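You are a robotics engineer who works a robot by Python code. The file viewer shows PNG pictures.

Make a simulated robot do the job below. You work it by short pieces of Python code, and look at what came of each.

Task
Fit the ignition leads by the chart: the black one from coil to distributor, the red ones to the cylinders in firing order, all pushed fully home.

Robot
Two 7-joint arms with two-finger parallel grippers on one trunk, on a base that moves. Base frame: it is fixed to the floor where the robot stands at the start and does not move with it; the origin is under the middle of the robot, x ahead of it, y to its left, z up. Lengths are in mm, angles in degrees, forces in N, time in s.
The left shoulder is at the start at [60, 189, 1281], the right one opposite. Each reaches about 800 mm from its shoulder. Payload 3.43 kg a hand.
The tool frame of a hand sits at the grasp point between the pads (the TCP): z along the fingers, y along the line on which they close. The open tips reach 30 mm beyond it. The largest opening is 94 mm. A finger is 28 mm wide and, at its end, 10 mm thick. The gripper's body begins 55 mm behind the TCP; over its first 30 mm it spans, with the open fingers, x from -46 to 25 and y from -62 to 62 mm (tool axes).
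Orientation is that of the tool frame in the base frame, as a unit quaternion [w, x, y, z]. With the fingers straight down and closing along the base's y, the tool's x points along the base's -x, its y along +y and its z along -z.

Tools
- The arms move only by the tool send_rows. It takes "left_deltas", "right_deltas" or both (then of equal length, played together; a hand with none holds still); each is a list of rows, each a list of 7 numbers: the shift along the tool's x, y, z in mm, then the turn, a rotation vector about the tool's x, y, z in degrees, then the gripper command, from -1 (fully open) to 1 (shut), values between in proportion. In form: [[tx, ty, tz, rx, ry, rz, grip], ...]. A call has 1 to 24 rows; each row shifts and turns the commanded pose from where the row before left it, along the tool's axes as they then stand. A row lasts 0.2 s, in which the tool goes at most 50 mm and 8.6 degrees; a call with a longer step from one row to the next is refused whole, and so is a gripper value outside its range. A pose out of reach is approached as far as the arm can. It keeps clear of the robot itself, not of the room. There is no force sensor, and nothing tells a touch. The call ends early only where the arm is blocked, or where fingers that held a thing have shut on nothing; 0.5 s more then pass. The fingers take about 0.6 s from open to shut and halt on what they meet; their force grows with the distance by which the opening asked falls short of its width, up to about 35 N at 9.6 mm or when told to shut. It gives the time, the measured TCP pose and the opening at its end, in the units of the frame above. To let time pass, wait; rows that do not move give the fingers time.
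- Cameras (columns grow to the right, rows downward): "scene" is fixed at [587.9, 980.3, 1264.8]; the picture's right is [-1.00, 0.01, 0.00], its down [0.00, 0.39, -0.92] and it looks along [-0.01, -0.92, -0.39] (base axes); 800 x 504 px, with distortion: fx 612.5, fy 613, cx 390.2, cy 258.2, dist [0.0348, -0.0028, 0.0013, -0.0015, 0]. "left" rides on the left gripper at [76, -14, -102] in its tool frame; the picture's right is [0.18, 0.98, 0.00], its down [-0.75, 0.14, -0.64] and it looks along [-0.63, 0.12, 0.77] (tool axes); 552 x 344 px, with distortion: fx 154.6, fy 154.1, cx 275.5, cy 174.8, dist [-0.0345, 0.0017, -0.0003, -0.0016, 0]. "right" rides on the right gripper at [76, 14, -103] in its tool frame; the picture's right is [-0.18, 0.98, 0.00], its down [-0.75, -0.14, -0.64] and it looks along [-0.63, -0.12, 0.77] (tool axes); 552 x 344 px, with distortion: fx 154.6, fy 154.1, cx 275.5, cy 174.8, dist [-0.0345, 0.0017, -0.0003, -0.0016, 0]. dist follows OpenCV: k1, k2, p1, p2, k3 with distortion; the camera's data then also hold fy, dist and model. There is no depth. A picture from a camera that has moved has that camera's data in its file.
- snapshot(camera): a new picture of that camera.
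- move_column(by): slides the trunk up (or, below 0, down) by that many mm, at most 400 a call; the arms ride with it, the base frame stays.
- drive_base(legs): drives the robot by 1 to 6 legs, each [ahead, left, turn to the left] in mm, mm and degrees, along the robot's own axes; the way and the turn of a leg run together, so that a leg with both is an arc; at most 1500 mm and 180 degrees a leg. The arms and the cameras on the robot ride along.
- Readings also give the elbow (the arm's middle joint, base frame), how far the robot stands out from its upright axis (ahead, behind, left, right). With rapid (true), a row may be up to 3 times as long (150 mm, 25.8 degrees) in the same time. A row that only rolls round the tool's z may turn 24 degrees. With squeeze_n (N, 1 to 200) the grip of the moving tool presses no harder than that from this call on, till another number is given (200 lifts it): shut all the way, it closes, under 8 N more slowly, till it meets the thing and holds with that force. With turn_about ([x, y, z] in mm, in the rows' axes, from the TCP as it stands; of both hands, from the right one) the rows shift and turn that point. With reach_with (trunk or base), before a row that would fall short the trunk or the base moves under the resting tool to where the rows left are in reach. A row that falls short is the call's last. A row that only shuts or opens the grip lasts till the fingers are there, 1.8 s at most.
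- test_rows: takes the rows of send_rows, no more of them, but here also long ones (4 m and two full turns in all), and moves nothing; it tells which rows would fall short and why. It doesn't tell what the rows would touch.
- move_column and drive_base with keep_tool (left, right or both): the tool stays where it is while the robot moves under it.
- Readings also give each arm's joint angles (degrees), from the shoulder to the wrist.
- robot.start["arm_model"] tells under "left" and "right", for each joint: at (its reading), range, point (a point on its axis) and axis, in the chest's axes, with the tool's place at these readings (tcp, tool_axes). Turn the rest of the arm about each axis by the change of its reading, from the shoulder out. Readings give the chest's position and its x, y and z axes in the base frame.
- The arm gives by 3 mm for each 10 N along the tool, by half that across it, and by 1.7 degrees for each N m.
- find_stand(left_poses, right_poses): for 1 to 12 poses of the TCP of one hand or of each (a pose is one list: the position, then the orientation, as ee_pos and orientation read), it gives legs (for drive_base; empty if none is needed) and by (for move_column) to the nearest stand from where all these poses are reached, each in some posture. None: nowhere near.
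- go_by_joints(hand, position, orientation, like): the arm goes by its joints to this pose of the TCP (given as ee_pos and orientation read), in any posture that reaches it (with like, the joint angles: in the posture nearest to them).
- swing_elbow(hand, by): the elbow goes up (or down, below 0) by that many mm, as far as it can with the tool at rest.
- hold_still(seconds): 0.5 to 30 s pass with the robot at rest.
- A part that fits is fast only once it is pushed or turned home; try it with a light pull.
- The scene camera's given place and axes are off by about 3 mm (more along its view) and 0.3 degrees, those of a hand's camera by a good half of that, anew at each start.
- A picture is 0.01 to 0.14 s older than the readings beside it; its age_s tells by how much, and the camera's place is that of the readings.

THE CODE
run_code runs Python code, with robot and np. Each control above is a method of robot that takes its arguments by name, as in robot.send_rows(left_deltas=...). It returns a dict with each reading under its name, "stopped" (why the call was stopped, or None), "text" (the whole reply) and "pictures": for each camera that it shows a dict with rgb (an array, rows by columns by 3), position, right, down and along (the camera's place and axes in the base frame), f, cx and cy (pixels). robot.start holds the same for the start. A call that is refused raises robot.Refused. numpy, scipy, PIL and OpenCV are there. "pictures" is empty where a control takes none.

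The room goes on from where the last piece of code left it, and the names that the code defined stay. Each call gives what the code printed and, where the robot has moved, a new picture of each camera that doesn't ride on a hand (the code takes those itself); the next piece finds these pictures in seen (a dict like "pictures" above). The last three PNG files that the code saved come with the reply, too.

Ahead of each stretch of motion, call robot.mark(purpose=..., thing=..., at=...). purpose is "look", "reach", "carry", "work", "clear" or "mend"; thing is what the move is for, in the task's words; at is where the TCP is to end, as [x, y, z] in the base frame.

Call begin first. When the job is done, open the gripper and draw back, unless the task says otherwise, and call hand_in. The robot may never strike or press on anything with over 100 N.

Request:
begin()

```text
The code runs in /workdir/runs/start0.
time_s: 0.0
left_ee_pos: [475.1, 309.7, 1104.5]
left_orientation: [-0.001, 0.001, 1.0, 0.001]
left_finger_gap: 94.2
left_joint angles: [16.3, 38.0, 5.4, 97.2, 0.0, 39.4, -16.3]
left_elbow: [283.0, 252.2, 1500.1]
right_ee_pos: [281.6, -55.3, 1149.1]
right_orientation: [0.0, 0.0, 1.0, -0.001]
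right_finger_gap: 93.7
right_joint angles: [-31.1, 2.2, 19.3, 129.9, -0.1, 28.6, 31.2]
right_elbow: [143.4, -139.6, 1576.6]
trunk travel left (down, up): [-853.0, 137.0]
robot x, y, heading: [-0.7, -1.8, 0.0]
stands out: [526.0, 230.0, 372.0, 278.0]
chest position: [2.2, 1.7, 1280.9]
chest axes: [[1.0, 0.0, -0.0014], [0.0, 1.0, -0.0007], [0.0014, 0.0007, 1.0]]
at 0 s; pictures: scene
```

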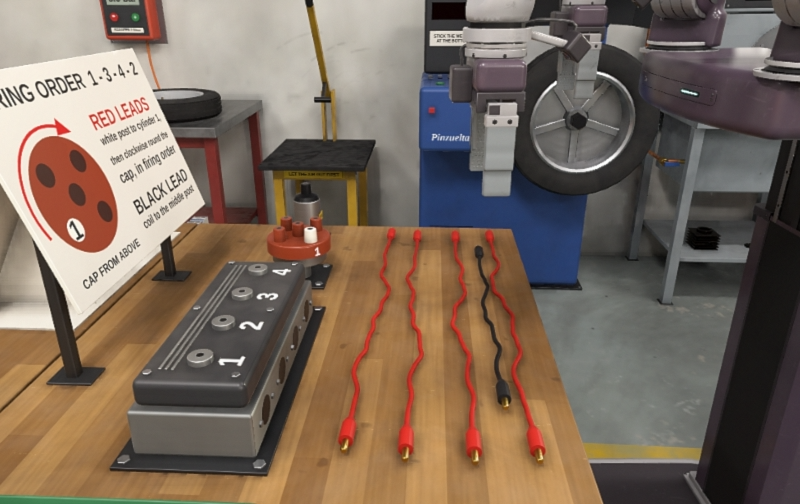

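```python
from PIL import Image
import cv2
print(robot.start.keys())
for k,v in robot.start.items():
    if k not in('pictures',): print(k, v)
P={}
for c in ['scene','left','right']:
    r=robot.snapshot(camera=c)
    p=r['pictures'][c]; P[c]=p
    print(c,{k:v for k,v in p.items() if k!='rgb'})
    im=Image.fromarray(p['rgb']); 
    im=im.resize((im.width*2,im.height*2),Image.LANCZOS); im.save(f'{c}0.png')
```

```text
dict_keys(['stopped', 'text', 'time_s', 'left_ee_pos', 'left_orientation', 'left_finger_gap', 'left_joint angles', 'left_elbow', 'right_ee_pos', 'right_orientation', 'right_finger_gap', 'right_joint angles', 'right_elbow', 'trunk travel left (down, up)', 'robot x, y, heading', 'stands out', 'chest position', 'chest axes', 'pictures', 'arm_model'])
stopped None
text time_s: 0.0
left_ee_pos: [475.1, 309.7, 1104.5]
left_orientation: [-0.001, 0.001, 1.0, 0.001]
left_finger_gap: 94.2
left_joint angles: [16.3, 38.0, 5.4, 97.2, 0.0, 39.4, -16.3]
left_elbow: [283.0, 252.2, 1500.1]
right_ee_pos: [281.6, -55.3, 1149.1]
right_orientation: [0.0, 0.0, 1.0, -0.001]
right_finger_gap: 93.7
right_joint angles: [-31.1, 2.2, 19.3, 129.9, -0.1, 28.6, 31.2]
right_elbow: [143.4, -139.6, 1576.6]
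trunk travel left (down, up): [-853.0, 137.0]
robot x, y, heading: [-0.7, -1.8, 0.0]
stands out: [526.0, 230.0, 372.0, 278.0]
chest position: [2.2, 1.7, 1280.9]
chest axes: [[1.0, 0.0, -0.0014], [0.0, 1.0, -0.0007], [0.0014, 0.0007, 1.0]]
time_s 0.0
left_ee_pos [475.1, 309.7, 1104.5]
left_orientation [-0.001, 0.001, 1.0, 0.001]
left_finger_gap 94.2
left_joint angles [16.3, 38.0, 5.4, 97.2, 0.0, 39.4, -16.3]
left_elbow [283.0, 252.2, 1500.1]
right_ee_pos [281.6, -55.3, 1149.1]
right_orientation [0.0, 0.0, 1.0, -0.001]
right_finger_gap 93.7
right_joint angles [-31.1, 2.2, 19.3, 129.9, -0.1, 28.6, 31.2]
right_elbow [143.4, -139.6, 1576.6]
trunk travel left (down, up) [-853.0, 137.0]
robot x, y, heading [-0.7, -1.8, 0.0]
stands out [526.0, 230.0, 372.0, 278.0]
chest position [2.2, 1.7, 1280.9]
chest axes [[1.0, 0.0, -0.0014], [0.0, 1.0, -0.0007], [0.0014, 0.0007, 1.0]]
arm_model {'left': {'at': [16.29, 37.99, 5.4, 97.16, 0.01, 39.43, -16.31], 'range': [[-129.0, 129.0], [-18.0, 155.0], [-26.0, 95.0], [2.0, 147.0], [-164.0, 164.0], [-115.0, 55.0], [-172.0, 172.0]], 'point': [[58.4, 188.0, -99.4], [58.3, 187.9, 0.6], [151.9, 215.3, 125.9], [280.6, 252.9, 217.6], [359.2, 275.8, 173.0], [471.5, 308.7, 31.1], [471.7, 308.8, -38.9]], 'axis': [[-0.0014, -0.0007, 1.0], [-0.2806, 0.9598, 0.0003], [-0.2806, 0.9598, 0.0003], [-0.2806, 0.9598, 0.0003], [-0.6109, -0.1788, 0.7712], [-0.2807, 0.9598, 0.0002], [-0.0017, -0.0007, 1.0]], 'slides': [False, False, False, False, False, False, False], 'tcp': [471.9, 308.9, -173.9], 'tool_axes': [[-1.0, 0.0001, -0.0017], [0.0001, 1.0, 0.0007], [0.0017, 0.0007, -1.0]]}, 'right': {'at': [-31.15, 2.24, 19.26, 129.89, -0.05, 28.59, 31.19], 'range': [[-129.0, 129.0], [-18.0, 155.0], [-26.0, 95.0], [2.0, 147.0], [-164.0, 164.0], [-115.0, 55.0], [-172.0,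 172.0]], 'point': [[58.4, -189.7, -99.7], [58.3, -189.7, 0.3], [63.4, -186.6, 159.0], [140.6, -140.0, 294.1], [202.2, -102.7, 234.9], [277.8, -57.1, 73.5], [277.9, -57.0, 3.5]], 'axis': [[0.0014, 0.0007, -1.0], [-0.5172, 0.8559, -0.0001], [-0.5172, 0.8559, -0.0001], [-0.5172, 0.8559, -0.0001], [0.411, 0.2483, -0.8772], [-0.5179, 0.8554, -0.0005], [0.0019, 0.0005, -1.0]], 'slides': [False, False, False, False, False, False, False], 'tcp': [278.2, -57.0, -131.5], 'tool_axes': [[-1.0, 0.0001, -0.0019], [0.0001, 1.0, 0.0005], [0.0019, 0.0005, -1.0]]}}
scene {'position': array([ 587.9,  980.3, 1264.8]), 'right': array([-1.   ,  0.006,  0.   ]), 'down': array([ 0.0024,  0.3911, -0.9203]), 'along': array([-0.0055, -0.9203, -0.3911]), 'f': 612.5, 'cx': 390.2, 'cy': 258.2, 'fy': 613.0, 'dist': array([ 0.0348, -0.0028,  0.0013, -0.0015,  0.    ]), 'model': 'radial', 'age_s': 0.064}
left {'position': array([ 398.9,  296. , 1208.4]), 'right': array([-0.1845,  0.9828,  0.0012]), 'down': array([0.7546, 0.1408, 0.6409]), 'along': array([ 0.6298,  0.1191, -0.7676]), 'f': 154.6, 'cx': 275.5, 'cy': 174.8, 'fy': 154.1, 'dist': array([-0.0345,  0.0017, -0.0003, -0.0016,  0.    ]), 'model': 'radial', 'age_s': 0.019}
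right {'position': array([ 204.4,  -41.2, 1250.6]), 'right': array([ 0.1844,  0.9829, -0.0016]), 'down': array([ 0.7535, -0.1403,  0.6423]), 'along': array([ 0.6311, -0.1197, -0.7664]), 'f': 154.6, 'cx': 275.5, 'cy': 174.8, 'fy': 154.1, 'dist': array([-0.0345,  0.0017, -0.0003, -0.0016,  0.    ]), 'model': 'radial', 'age_s': 0.043}
at 0 s; pictures: scene0.png, left0.png, right0.png
```

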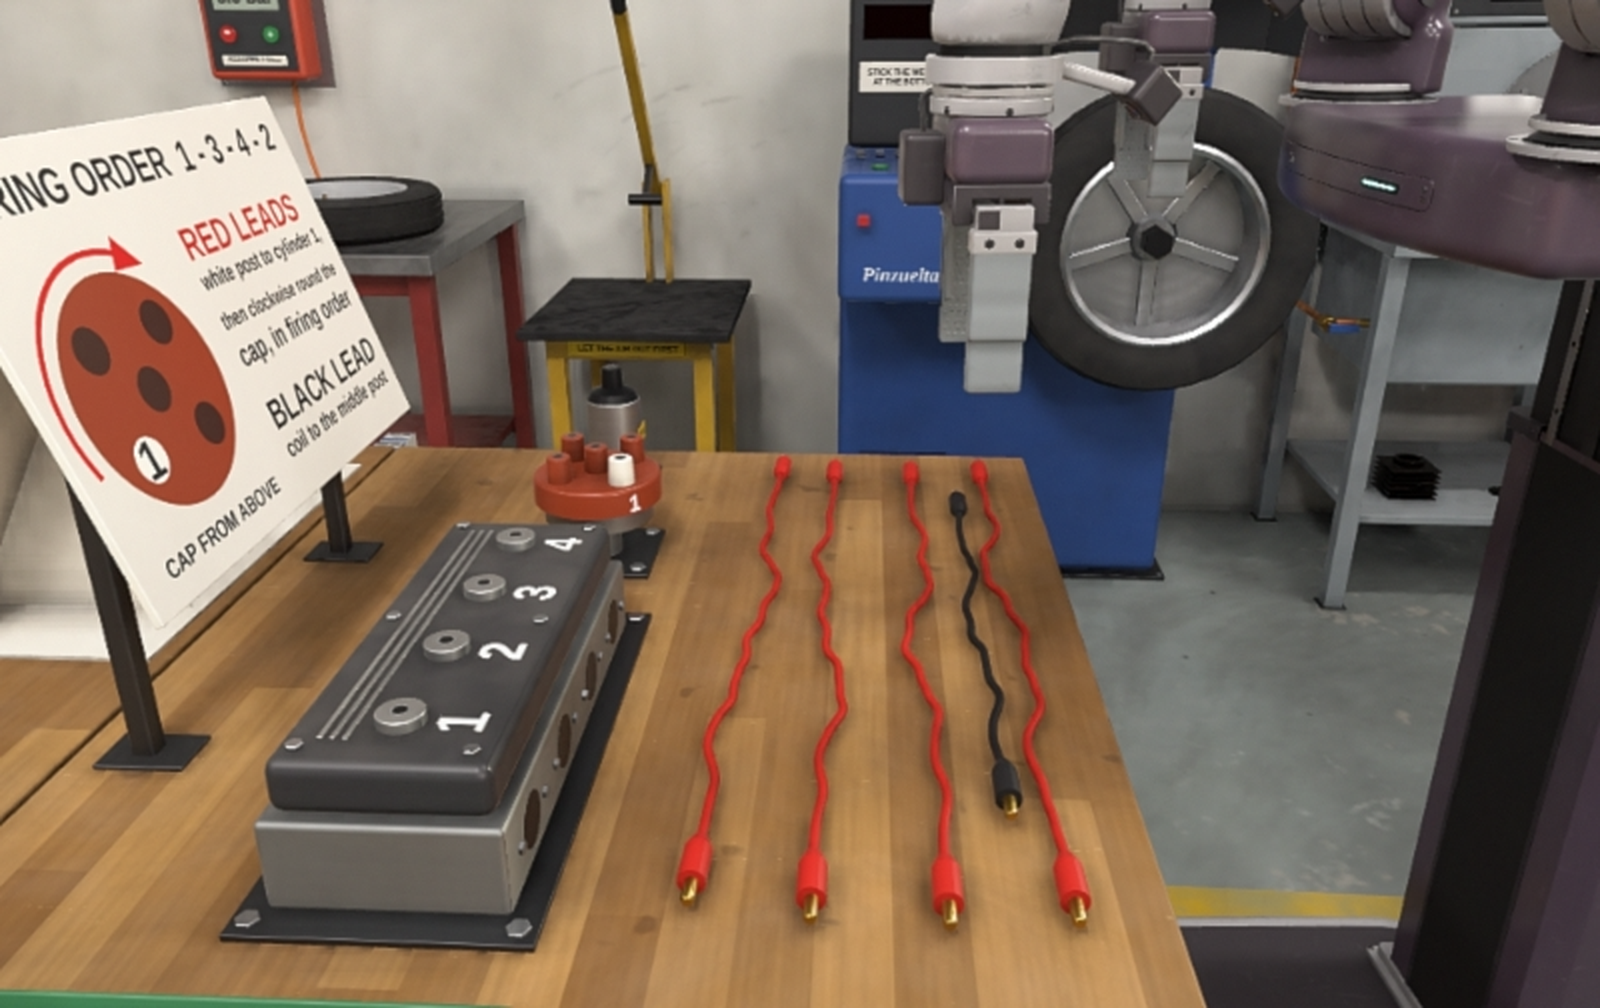

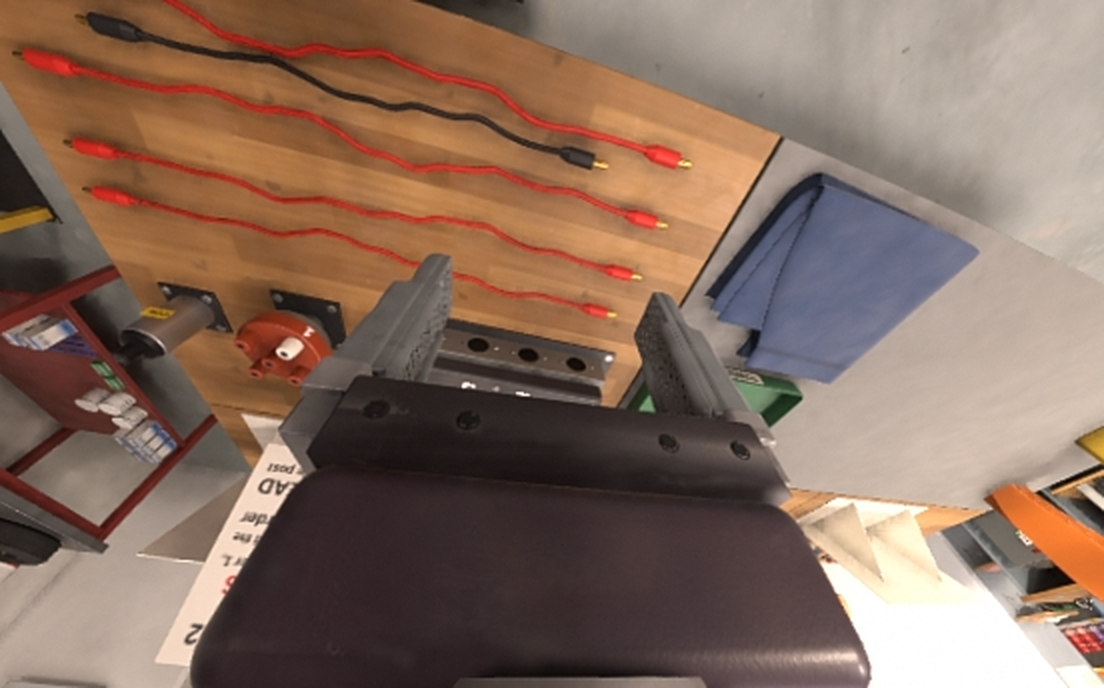

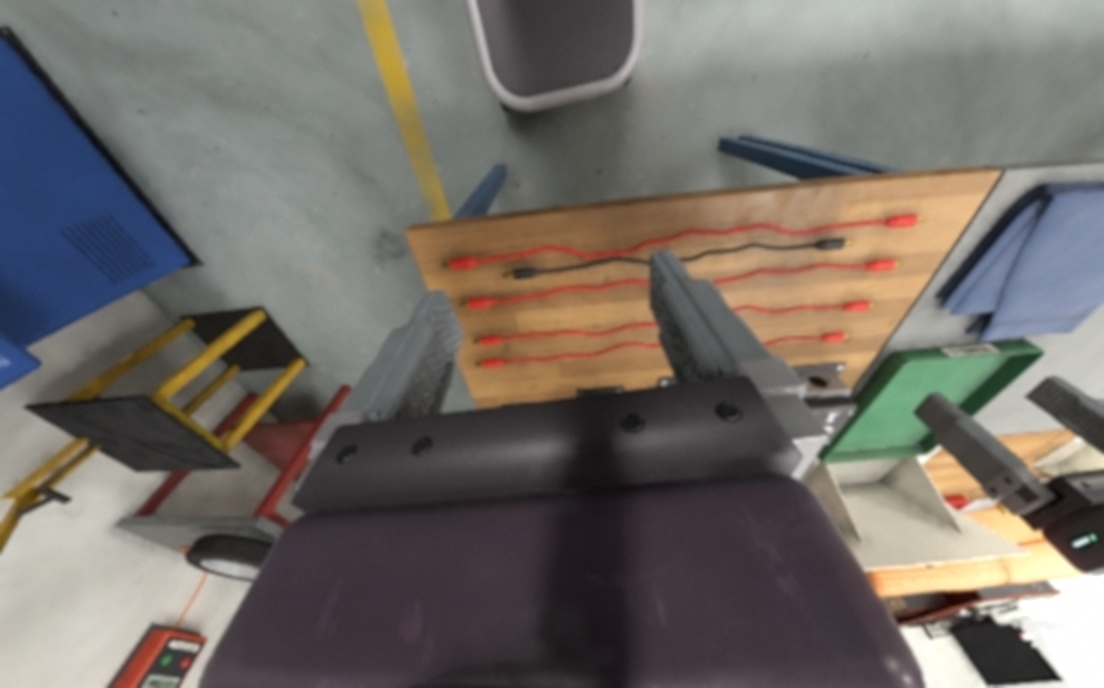

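```python
from scipy.spatial.transform import Rotation as R
from PIL import ImageDraw
def Kof(p): return np.array([[p['f'],0,p['cx']],[0,p.get('fy',p['f']),p['cy']],[0,0,1.]])
def Rof(p):
    M=np.array([p['right'],p['down'],p['along']],float)
    u,s,vt=np.linalg.svd(M); return u@vt
def ray(p,uv):
    n=cv2.undistortPointsIter(np.array([[uv]],float),Kof(p),np.array(p['dist'],float),None,None,(cv2.TERM_CRITERIA_COUNT|cv2.TERM_CRITERIA_EPS,100,1e-9))[0,0]
    d=Rof(p).T@np.array([n[0],n[1],1.]); return np.array(p['position'],float), d/np.linalg.norm(d)
def proj(p,X):
    X=np.atleast_2d(np.array(X,float)); Xc=(X-np.array(p['position']))@Rof(p).T
    uv,_=cv2.projectPoints(Xc,np.zeros(3),np.zeros(3),Kof(p),np.array(p['dist'],float)); return uv[:,0,:].squeeze()
def onz(p,uv,z):
    o,d=ray(p,uv); return o+d*(z-o[2])/d[2]
def tri(obs):
    A=np.zeros((3,3));b=np.zeros(3);rs=[ray(p,uv) for p,uv in obs]
    for o,d in rs:
        M=np.eye(3)-np.outer(d,d);A+=M;b+=M@o
    X=np.linalg.solve(A,b)
    return X,[round(float(np.linalg.norm(np.cross(X-o,d))),1) for o,d in rs]
def crop(p,box,s,name,pts=None,grid=10):
    x0,y0,x1,y1=box
    im=Image.fromarray(p['rgb']).crop(box).resize(((x1-x0)*s,(y1-y0)*s),Image.BICUBIC)
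    d=ImageDraw.Draw(im)
    if grid:
        for x in range((x0//grid+1)*grid,x1,grid):
            X=(x-x0+.5)*s; d.line([(X,0),(X,6)],fill=(255,255,0)); d.text((X-8,8),str(x),fill=(255,255,0))
        for y in range((y0//grid+1)*grid,y1,grid):
            Y=(y-y0+.5)*s; d.line([(0,Y),(6,Y)],fill=(255,255,0)); d.text((8,Y-5),str(y),fill=(255,255,0))
        for x in range((x0//grid+1)*grid,x1,grid):
            for y in range((y0//grid+1)*grid,y1,grid):
                X=(x-x0+.5)*s;Y=(y-y0+.5)*s; d.point([(X,Y),(X+1,Y),(X,Y+1),(X-1,Y),(X,Y-1)],fill=(0,255,255))
    if pts is not None:
        for u,v in np.atleast_2d(pts):
            X=(u-x0+.5)*s;Y=(v-y0+.5)*s; d.ellipse([X-1.5,Y-1.5,X+1.5,Y+1.5],fill=(0,255,0))
    if name: im.save(name)
    return im
np.set_printoptions(precision=2,suppress=True)
crop(P['scene'],(250,170,350,300),9,'a.png')
crop(P['scene'],(325,370,565,480),6,'b.png')
crop(P['left'],(30,120,190,210),8,'c.png')
```

```text
at 0 s; pictures: a.png, b.png, c.png
```

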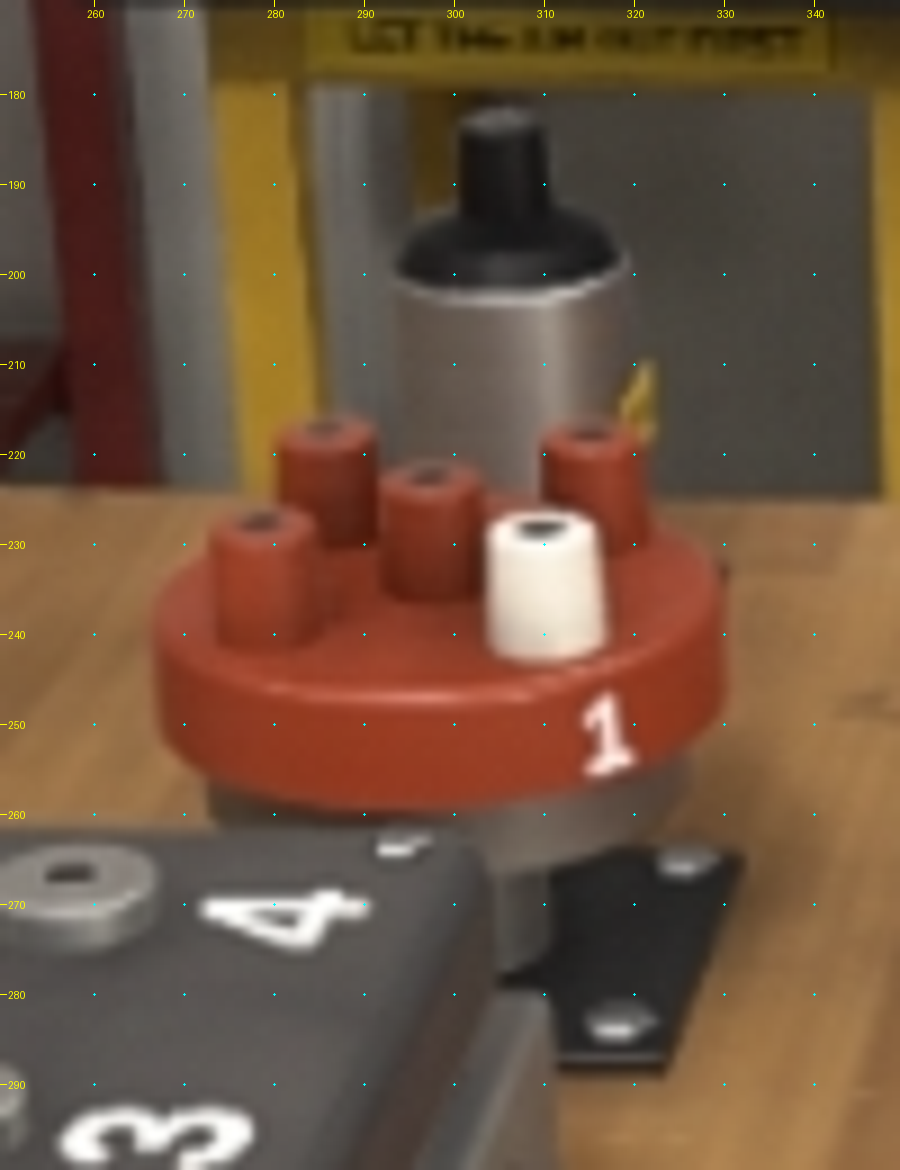

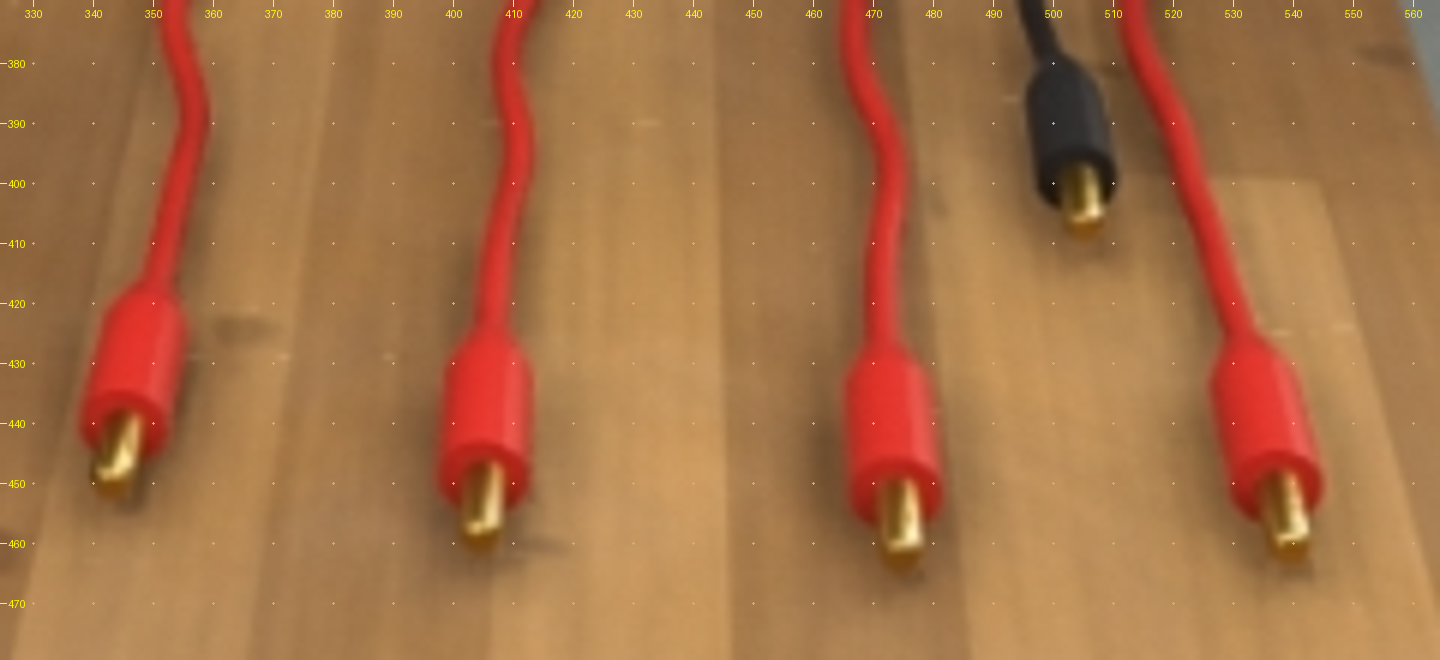

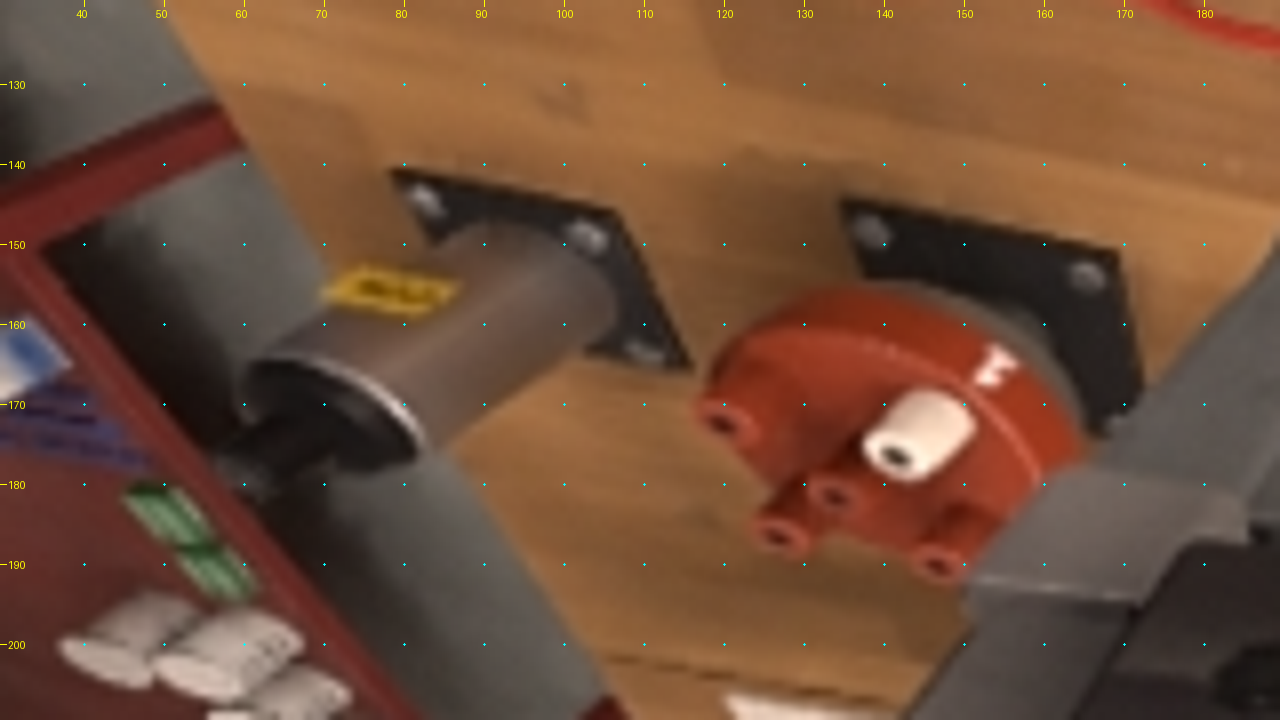

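```python
S=P['scene'];L=P['left'];Rr=P['right']
def c2p(box,s,X,Y): return (box[0]+X/s-.5,box[1]+Y/s-.5)
a=lambda X,Y:c2p((250,170),9,X,Y); c=lambda X,Y:c2p((30,120),8,X,Y)
pairs={'white':(a(542,527),c(896,456)),'mid':(a(430,476),c(835,495)),'p_farx_left':(a(262,521),c(937,565)),'p_farx_right':(a(327,429),c(779,536)),'p_near_right':(a(590,433),c(723,422)),'coil':(a(500,121),c(245,478)),
'bolt1':(a(620,1020),c(1087,274)),'bolt2':(a(687,860),c(870,231)),'corner':(a(668,1062),c(1119,254)),'corner2':(a(744,856),c(838,200))}
for k,(u,v) in pairs.items(): print(k,tri([(S,u),(L,v)]))
crop(S,(170,250,300,380),8,'a.png')
crop(L,(265,60,365,170),10,'b.png')
crop(L,(0,0,100,110),10,'c.png')
```

```text
white (array([719.7 ,  -4.24, 903.14]), [0.5, 0.5])
mid (array([744.53, -33.72, 902.4 ]), [0.0, 0.0])
p_farx_left (array([773.36,  -8.87, 902.77]), [0.5, 0.5])
p_farx_right (array([768.84, -61.36, 902.86]), [0.4, 0.4])
p_near_right (array([716.1 , -58.4 , 902.59]), [0.0, 0.0])
coil (array([ 751.59, -211.63,  922.94]), [0.4, 0.4])
bolt1 (array([707.81,   9.35, 805.9 ]), [0.2, 0.2])
bolt2 (array([702.1 , -68.79, 805.79]), [0.5, 0.5])
corner (array([697.57,  22.54, 803.41]), [0.5, 0.5])
corner2 (array([691.49, -78.34, 802.85]), [0.9, 0.9])
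at 0 s; pictures: a.png, b.png, c.png
```

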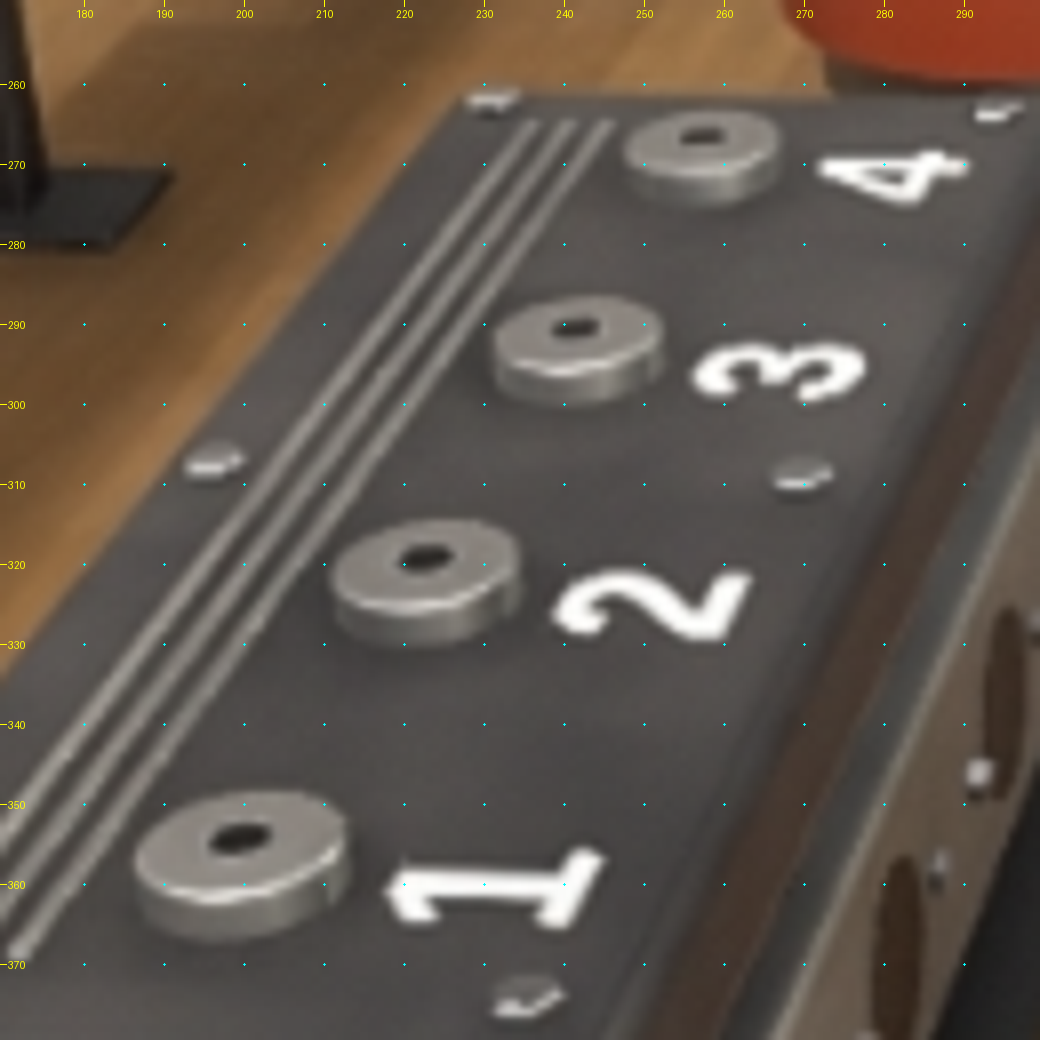

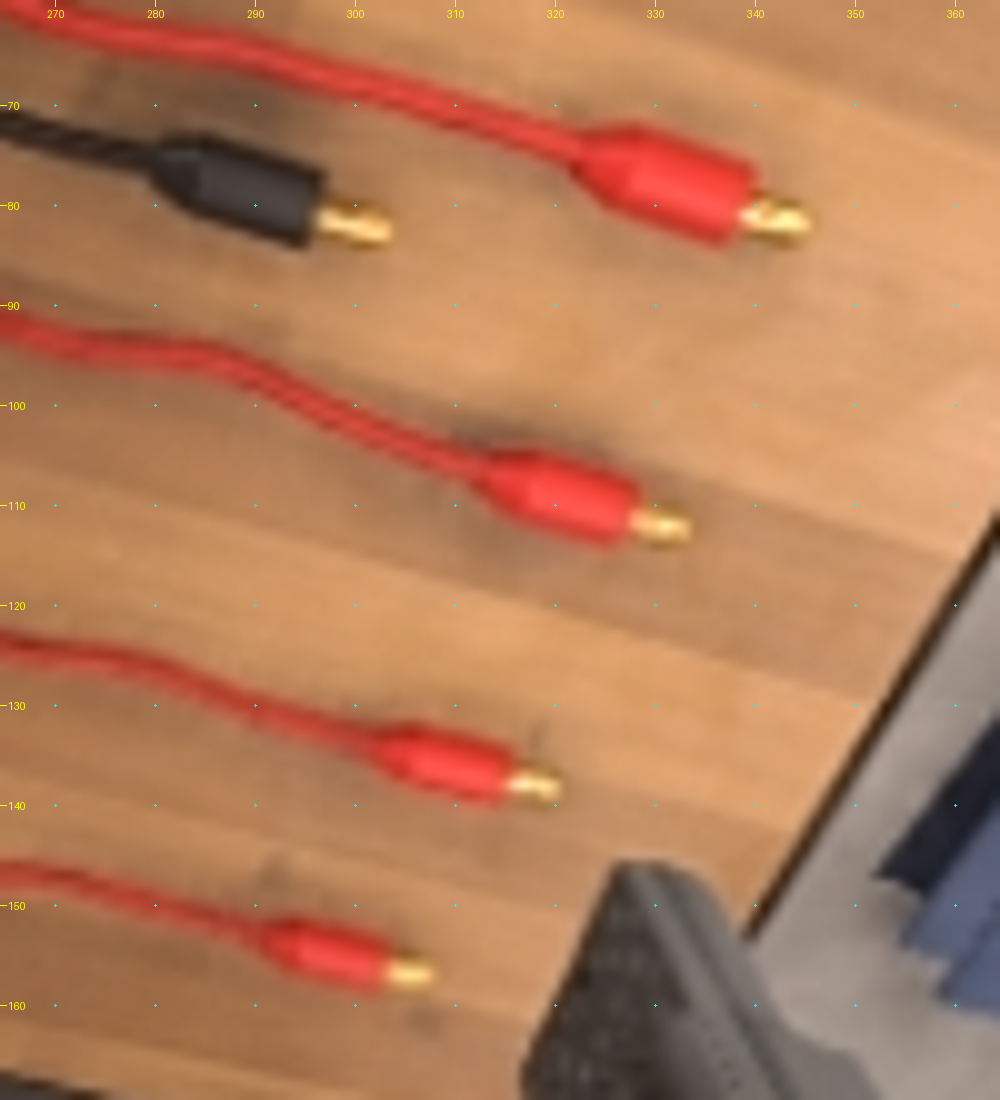

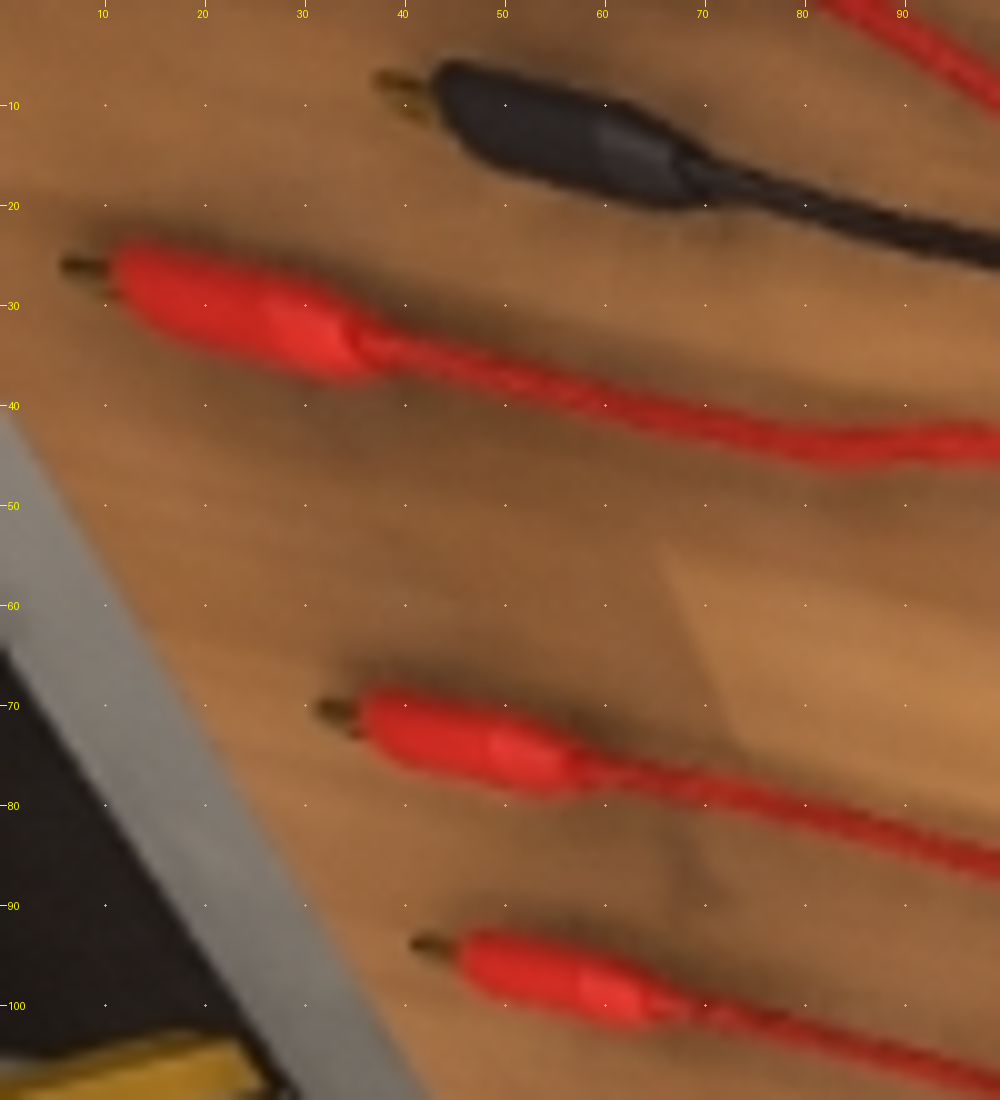

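```python
sb=lambda X,Y:c2p((325,370),6,X,Y); lb=lambda X,Y:c2p((265,60),10,X,Y)
for k,(u,v) in {'A tip':(sb(111,487),lb(435,976)),'B tip':(sb(481,543),lb(561,790)),'C tip':(sb(903,562),lb(691,531)),'K tip':(sb(1085,229),lb(393,231)),'D tip':(sb(1293,553),lb(811,225)),
 'A face':(sb(124,424),lb(388,968)),'B face':(sb(484,477),lb(510,779)),'C face':(sb(896,492),lb(632,517)),'K face':(sb(1078,177),lb(317,214)),'D face':(sb(1278,487),lb(742,208))}.items(): print(k,tri([(S,u),(L,v)]))
def topview(p,z,xr,yr,s,name=None,grid=50):
    # image up = +x, left = +y
    xs=np.arange(xr[1],xr[0],-1/s); ys=np.arange(yr[1],yr[0],-1/s)
    Y,X=np.meshgrid(ys,xs); pts=np.stack([X,Y,np.full_like(X,z)],-1).reshape(-1,3)
    Xc=(pts-np.array(p['position']))@Rof(p).T
    x=Xc[:,0]/Xc[:,2];y=Xc[:,1]/Xc[:,2];r2=x*x+y*y;k1,k2,p1,p2,k3=p['dist']
    f=1+k1*r2+k2*r2*r2
    u=p['f']*(x*f+2*p1*x*y+p2*(r2+2*x*x))+p['cx']; v=p['fy']*(y*f+p1*(r2+2*y*y)+2*p2*x*y)+p['cy']
    u[Xc[:,2]<=0]=-100
    im=cv2.remap(p['rgb'],u.reshape(X.shape).astype(np.float32),v.reshape(X.shape).astype(np.float32),cv2.INTER_CUBIC)
    im=Image.fromarray(im);d=ImageDraw.Draw(im)
    if grid:
      for gx in range(int(np.ceil(xr[0]/grid))*grid,int(xr[1]),grid):
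        d.text((2,(xr[1]-gx)*s-5),str(gx),fill=(255,255,0))
        for gy in range(int(np.ceil(yr[0]/grid))*grid,int(yr[1]),grid):
            U=(yr[1]-gy)*s;V=(xr[1]-gx)*s;d.point([(U,V),(U+1,V),(U-1,V),(U,V+1),(U,V-1)],fill=(0,255,255))
      for gy in range(int(np.ceil(yr[0]/grid))*grid,int(yr[1]),grid): d.text(((yr[1]-gy)*s-8,2),str(gy),fill=(255,255,0))
    if name: im.save(name)
    return im
topview(S,806,(340,1050),(-340,480),1.6,'a.png')
topview(L,806,(340,900),(-340,480),1.6,'b.png')
crop(S,(370,220,510,275),10,'c.png')
```

```text
A tip (array([637.  , 443.33, 809.15]), [1.0, 1.0])
B tip (array([570.16, 458.74, 809.28]), [1.0, 1.0])
C tip (array([495.53, 464.96, 809.95]), [0.8, 0.8])
K tip (array([445.96, 370.74, 810.3 ]), [0.4, 0.4])
D tip (array([425.99, 463.57, 810.47]), [0.4, 0.4])
A face (array([635.77, 427.77, 810.59]), [1.2, 1.2])
B face (array([569.18, 442.91, 810.47]), [1.0, 1.0])
C face (array([494.75, 448.36, 811.21]), [0.9, 0.9])
K face (array([445.11, 353.2 , 810.31]), [1.2, 1.2])
D face (array([425.41, 446.72, 810.74]), [1.0, 1.0])
at 0 s; pictures: a.png, b.png, c.png
```

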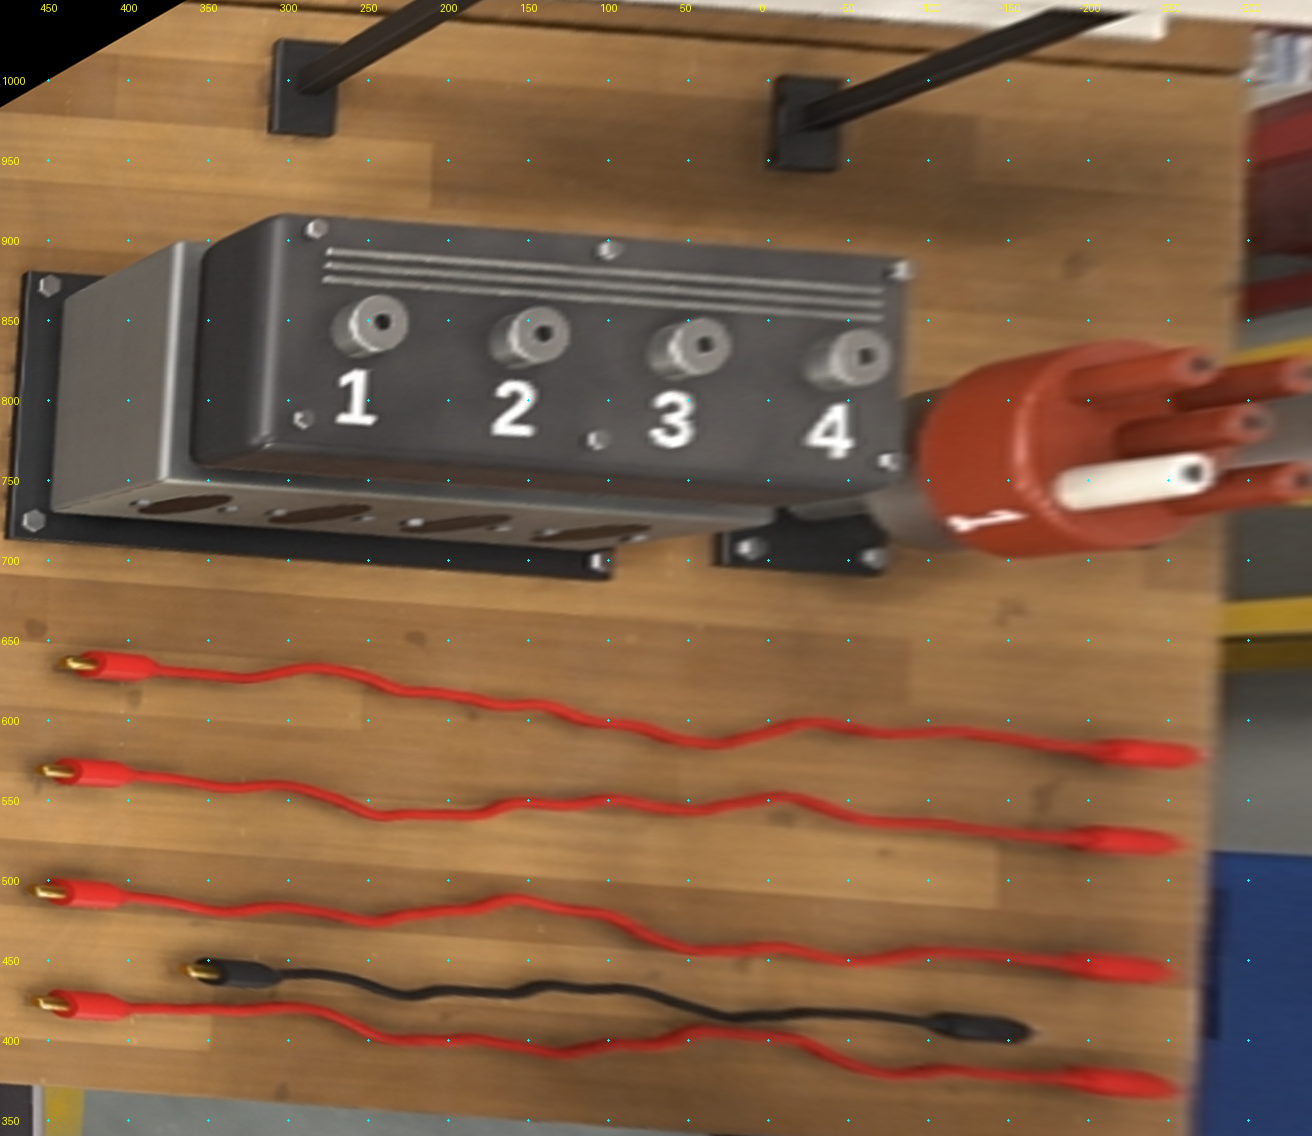

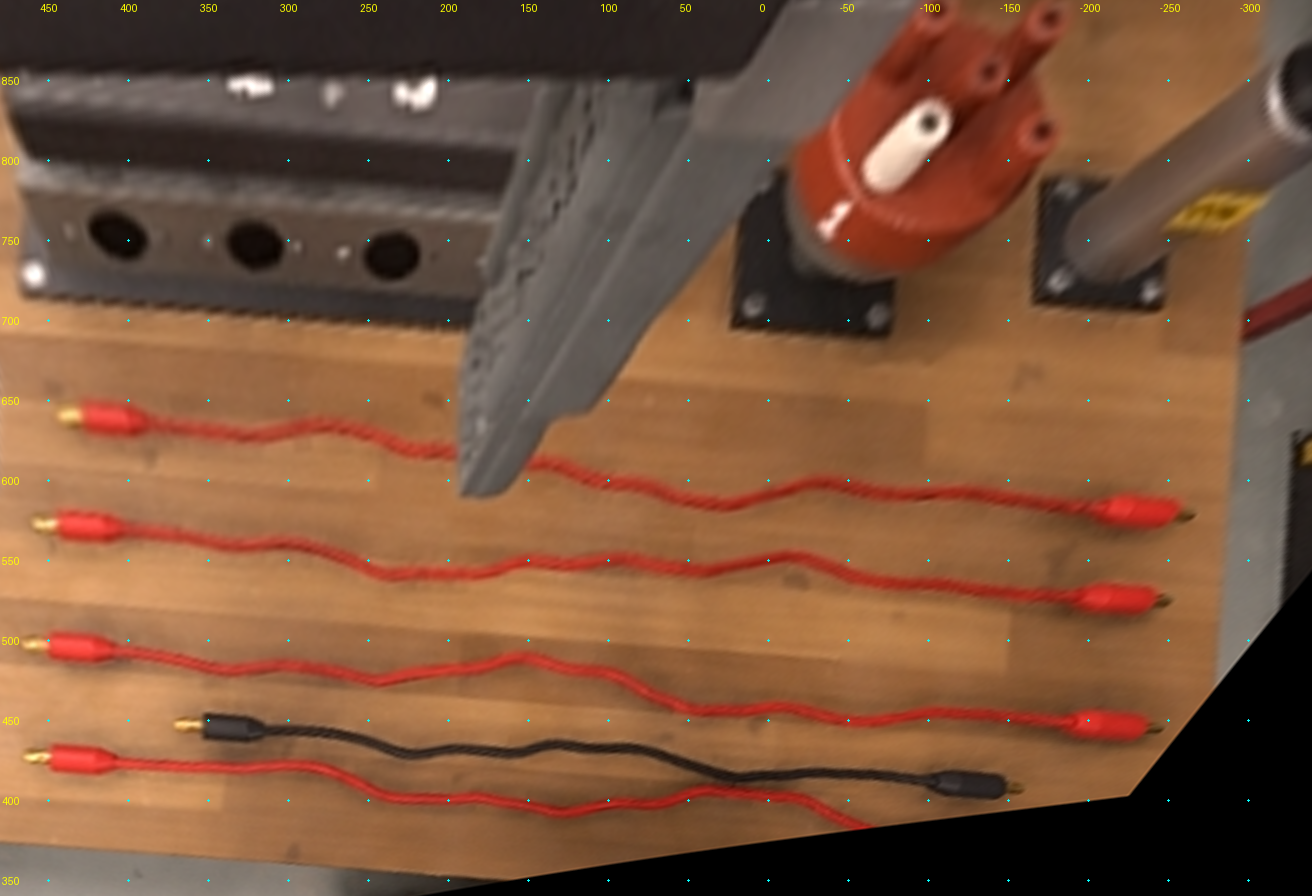

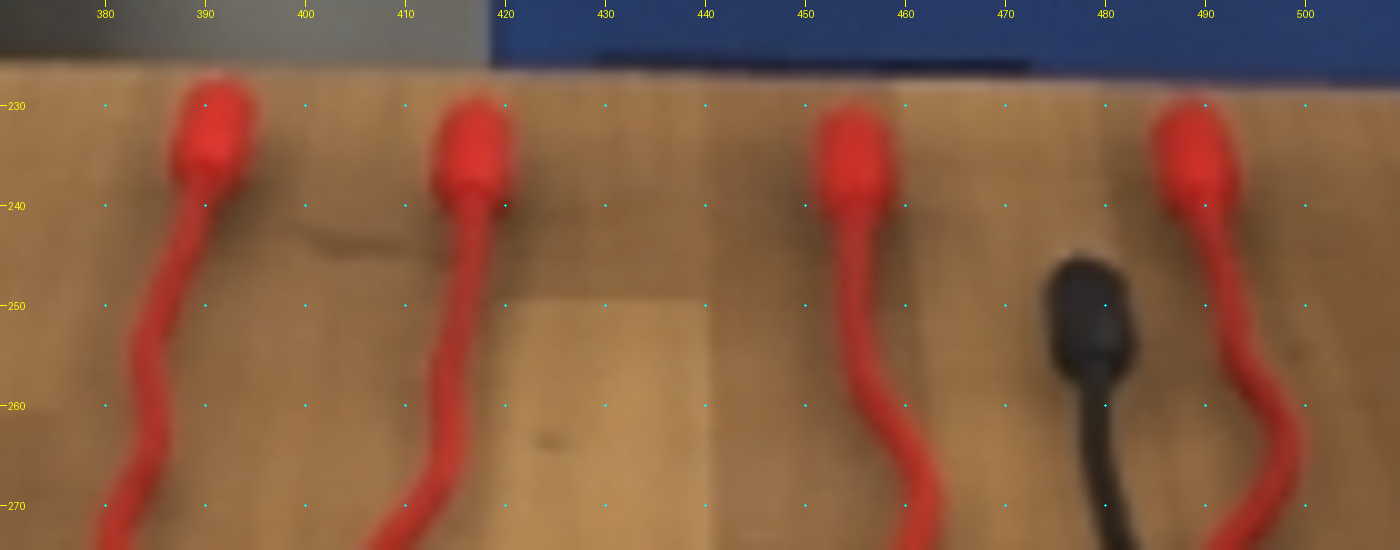

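```python
crop(S,(440,0,620,210),5,'a.png')
crop(S,(0,40,220,330),4,'b.png',grid=20)
crop(L,(140,110,400,230),5,'c.png')
for uv in [(250,85),(362,72)]: print('leg',onz(Rr,uv,0))
for z in (100,200,300):
    print(z,[onz(Rr,uv,z) for uv in [(262,55),(312,40),(235,0),(322,0)]],[onz(S,uv,z) for uv in [(592,461),(695,461)]])
for uv in [(204,115),(499,85)]: print('bench',onz(Rr,uv,801))
def ony(p,uv,y):
    o,d=ray(p,uv); return o+d*(y-o[1])/d[1]
print('chest',ony(S,(640,90),-50),ony(S,(642,50),-50),ony(S,(690,110),0),'column',ony(S,(758,215),0))
sa=lambda X,Y:c2p((170,250),8,X,Y)
cyl_px={1:sa(240,838),2:sa(426,558),3:sa(576,327),4:sa(703,136)}
for z in (898,902,906): print(z,[onz(S,cyl_px[i],z) for i in (1,2,3,4)])
```

```text
leg [ 374.99 -260.11    0.  ]
leg [432.67 521.62   0.  ]
100 [array([ 219.67, -126.81,  100.  ]), array([202.34, 170.11, 100.  ]), array([ -32.27, -206.97,  100.  ]), array([ 47.95, 229.75, 100.  ])] [array([  29.75, -347.22,  100.  ]), array([-249.5 , -349.09,  100.  ])]
200 [array([ 218.34, -119.37,  200.  ]), array([202.52, 151.75, 200.  ]), array([ -11.7 , -192.56,  200.  ]), array([ 61.55, 206.2 , 200.  ])] [array([  77.67, -233.25,  200.  ]), array([-177.61, -234.96,  200.  ])]
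300 [array([ 217.01, -111.93,  300.  ]), array([202.7 , 133.38, 300.  ]), array([   8.86, -178.16,  300.  ]), array([ 75.15, 182.65, 300.  ])] [array([ 125.58, -119.28,  300.  ]), array([-105.72, -120.83,  300.  ])]
bench [ 314.62 -272.54  801.  ]
bench [373.03 545.33 801.  ]
chest [ 173.82  -50.   1124.15] [ 180.85  -50.   1185.78] [ 110.88    0.   1100.  ] column [-35.7    0.   925.82]
898 [array([796.79, 389.12, 898.  ]), array([790.88, 308.61, 898.  ]), array([785.47, 227.54, 898.  ]), array([779.54, 147.26, 898.  ])]
902 [array([794.51, 395.56, 902.  ]), array([788.67, 315.94, 902.  ]), array([783.32, 235.75, 902.  ]), array([777.45, 156.34, 902.  ])]
906 [array([792.23, 402.01, 906.  ]), array([786.45, 323.26, 906.  ]), array([781.16, 243.96, 906.  ]), array([775.36, 165.43, 906.  ])]
at 0 s; pictures: a.png, b.png, c.png
```

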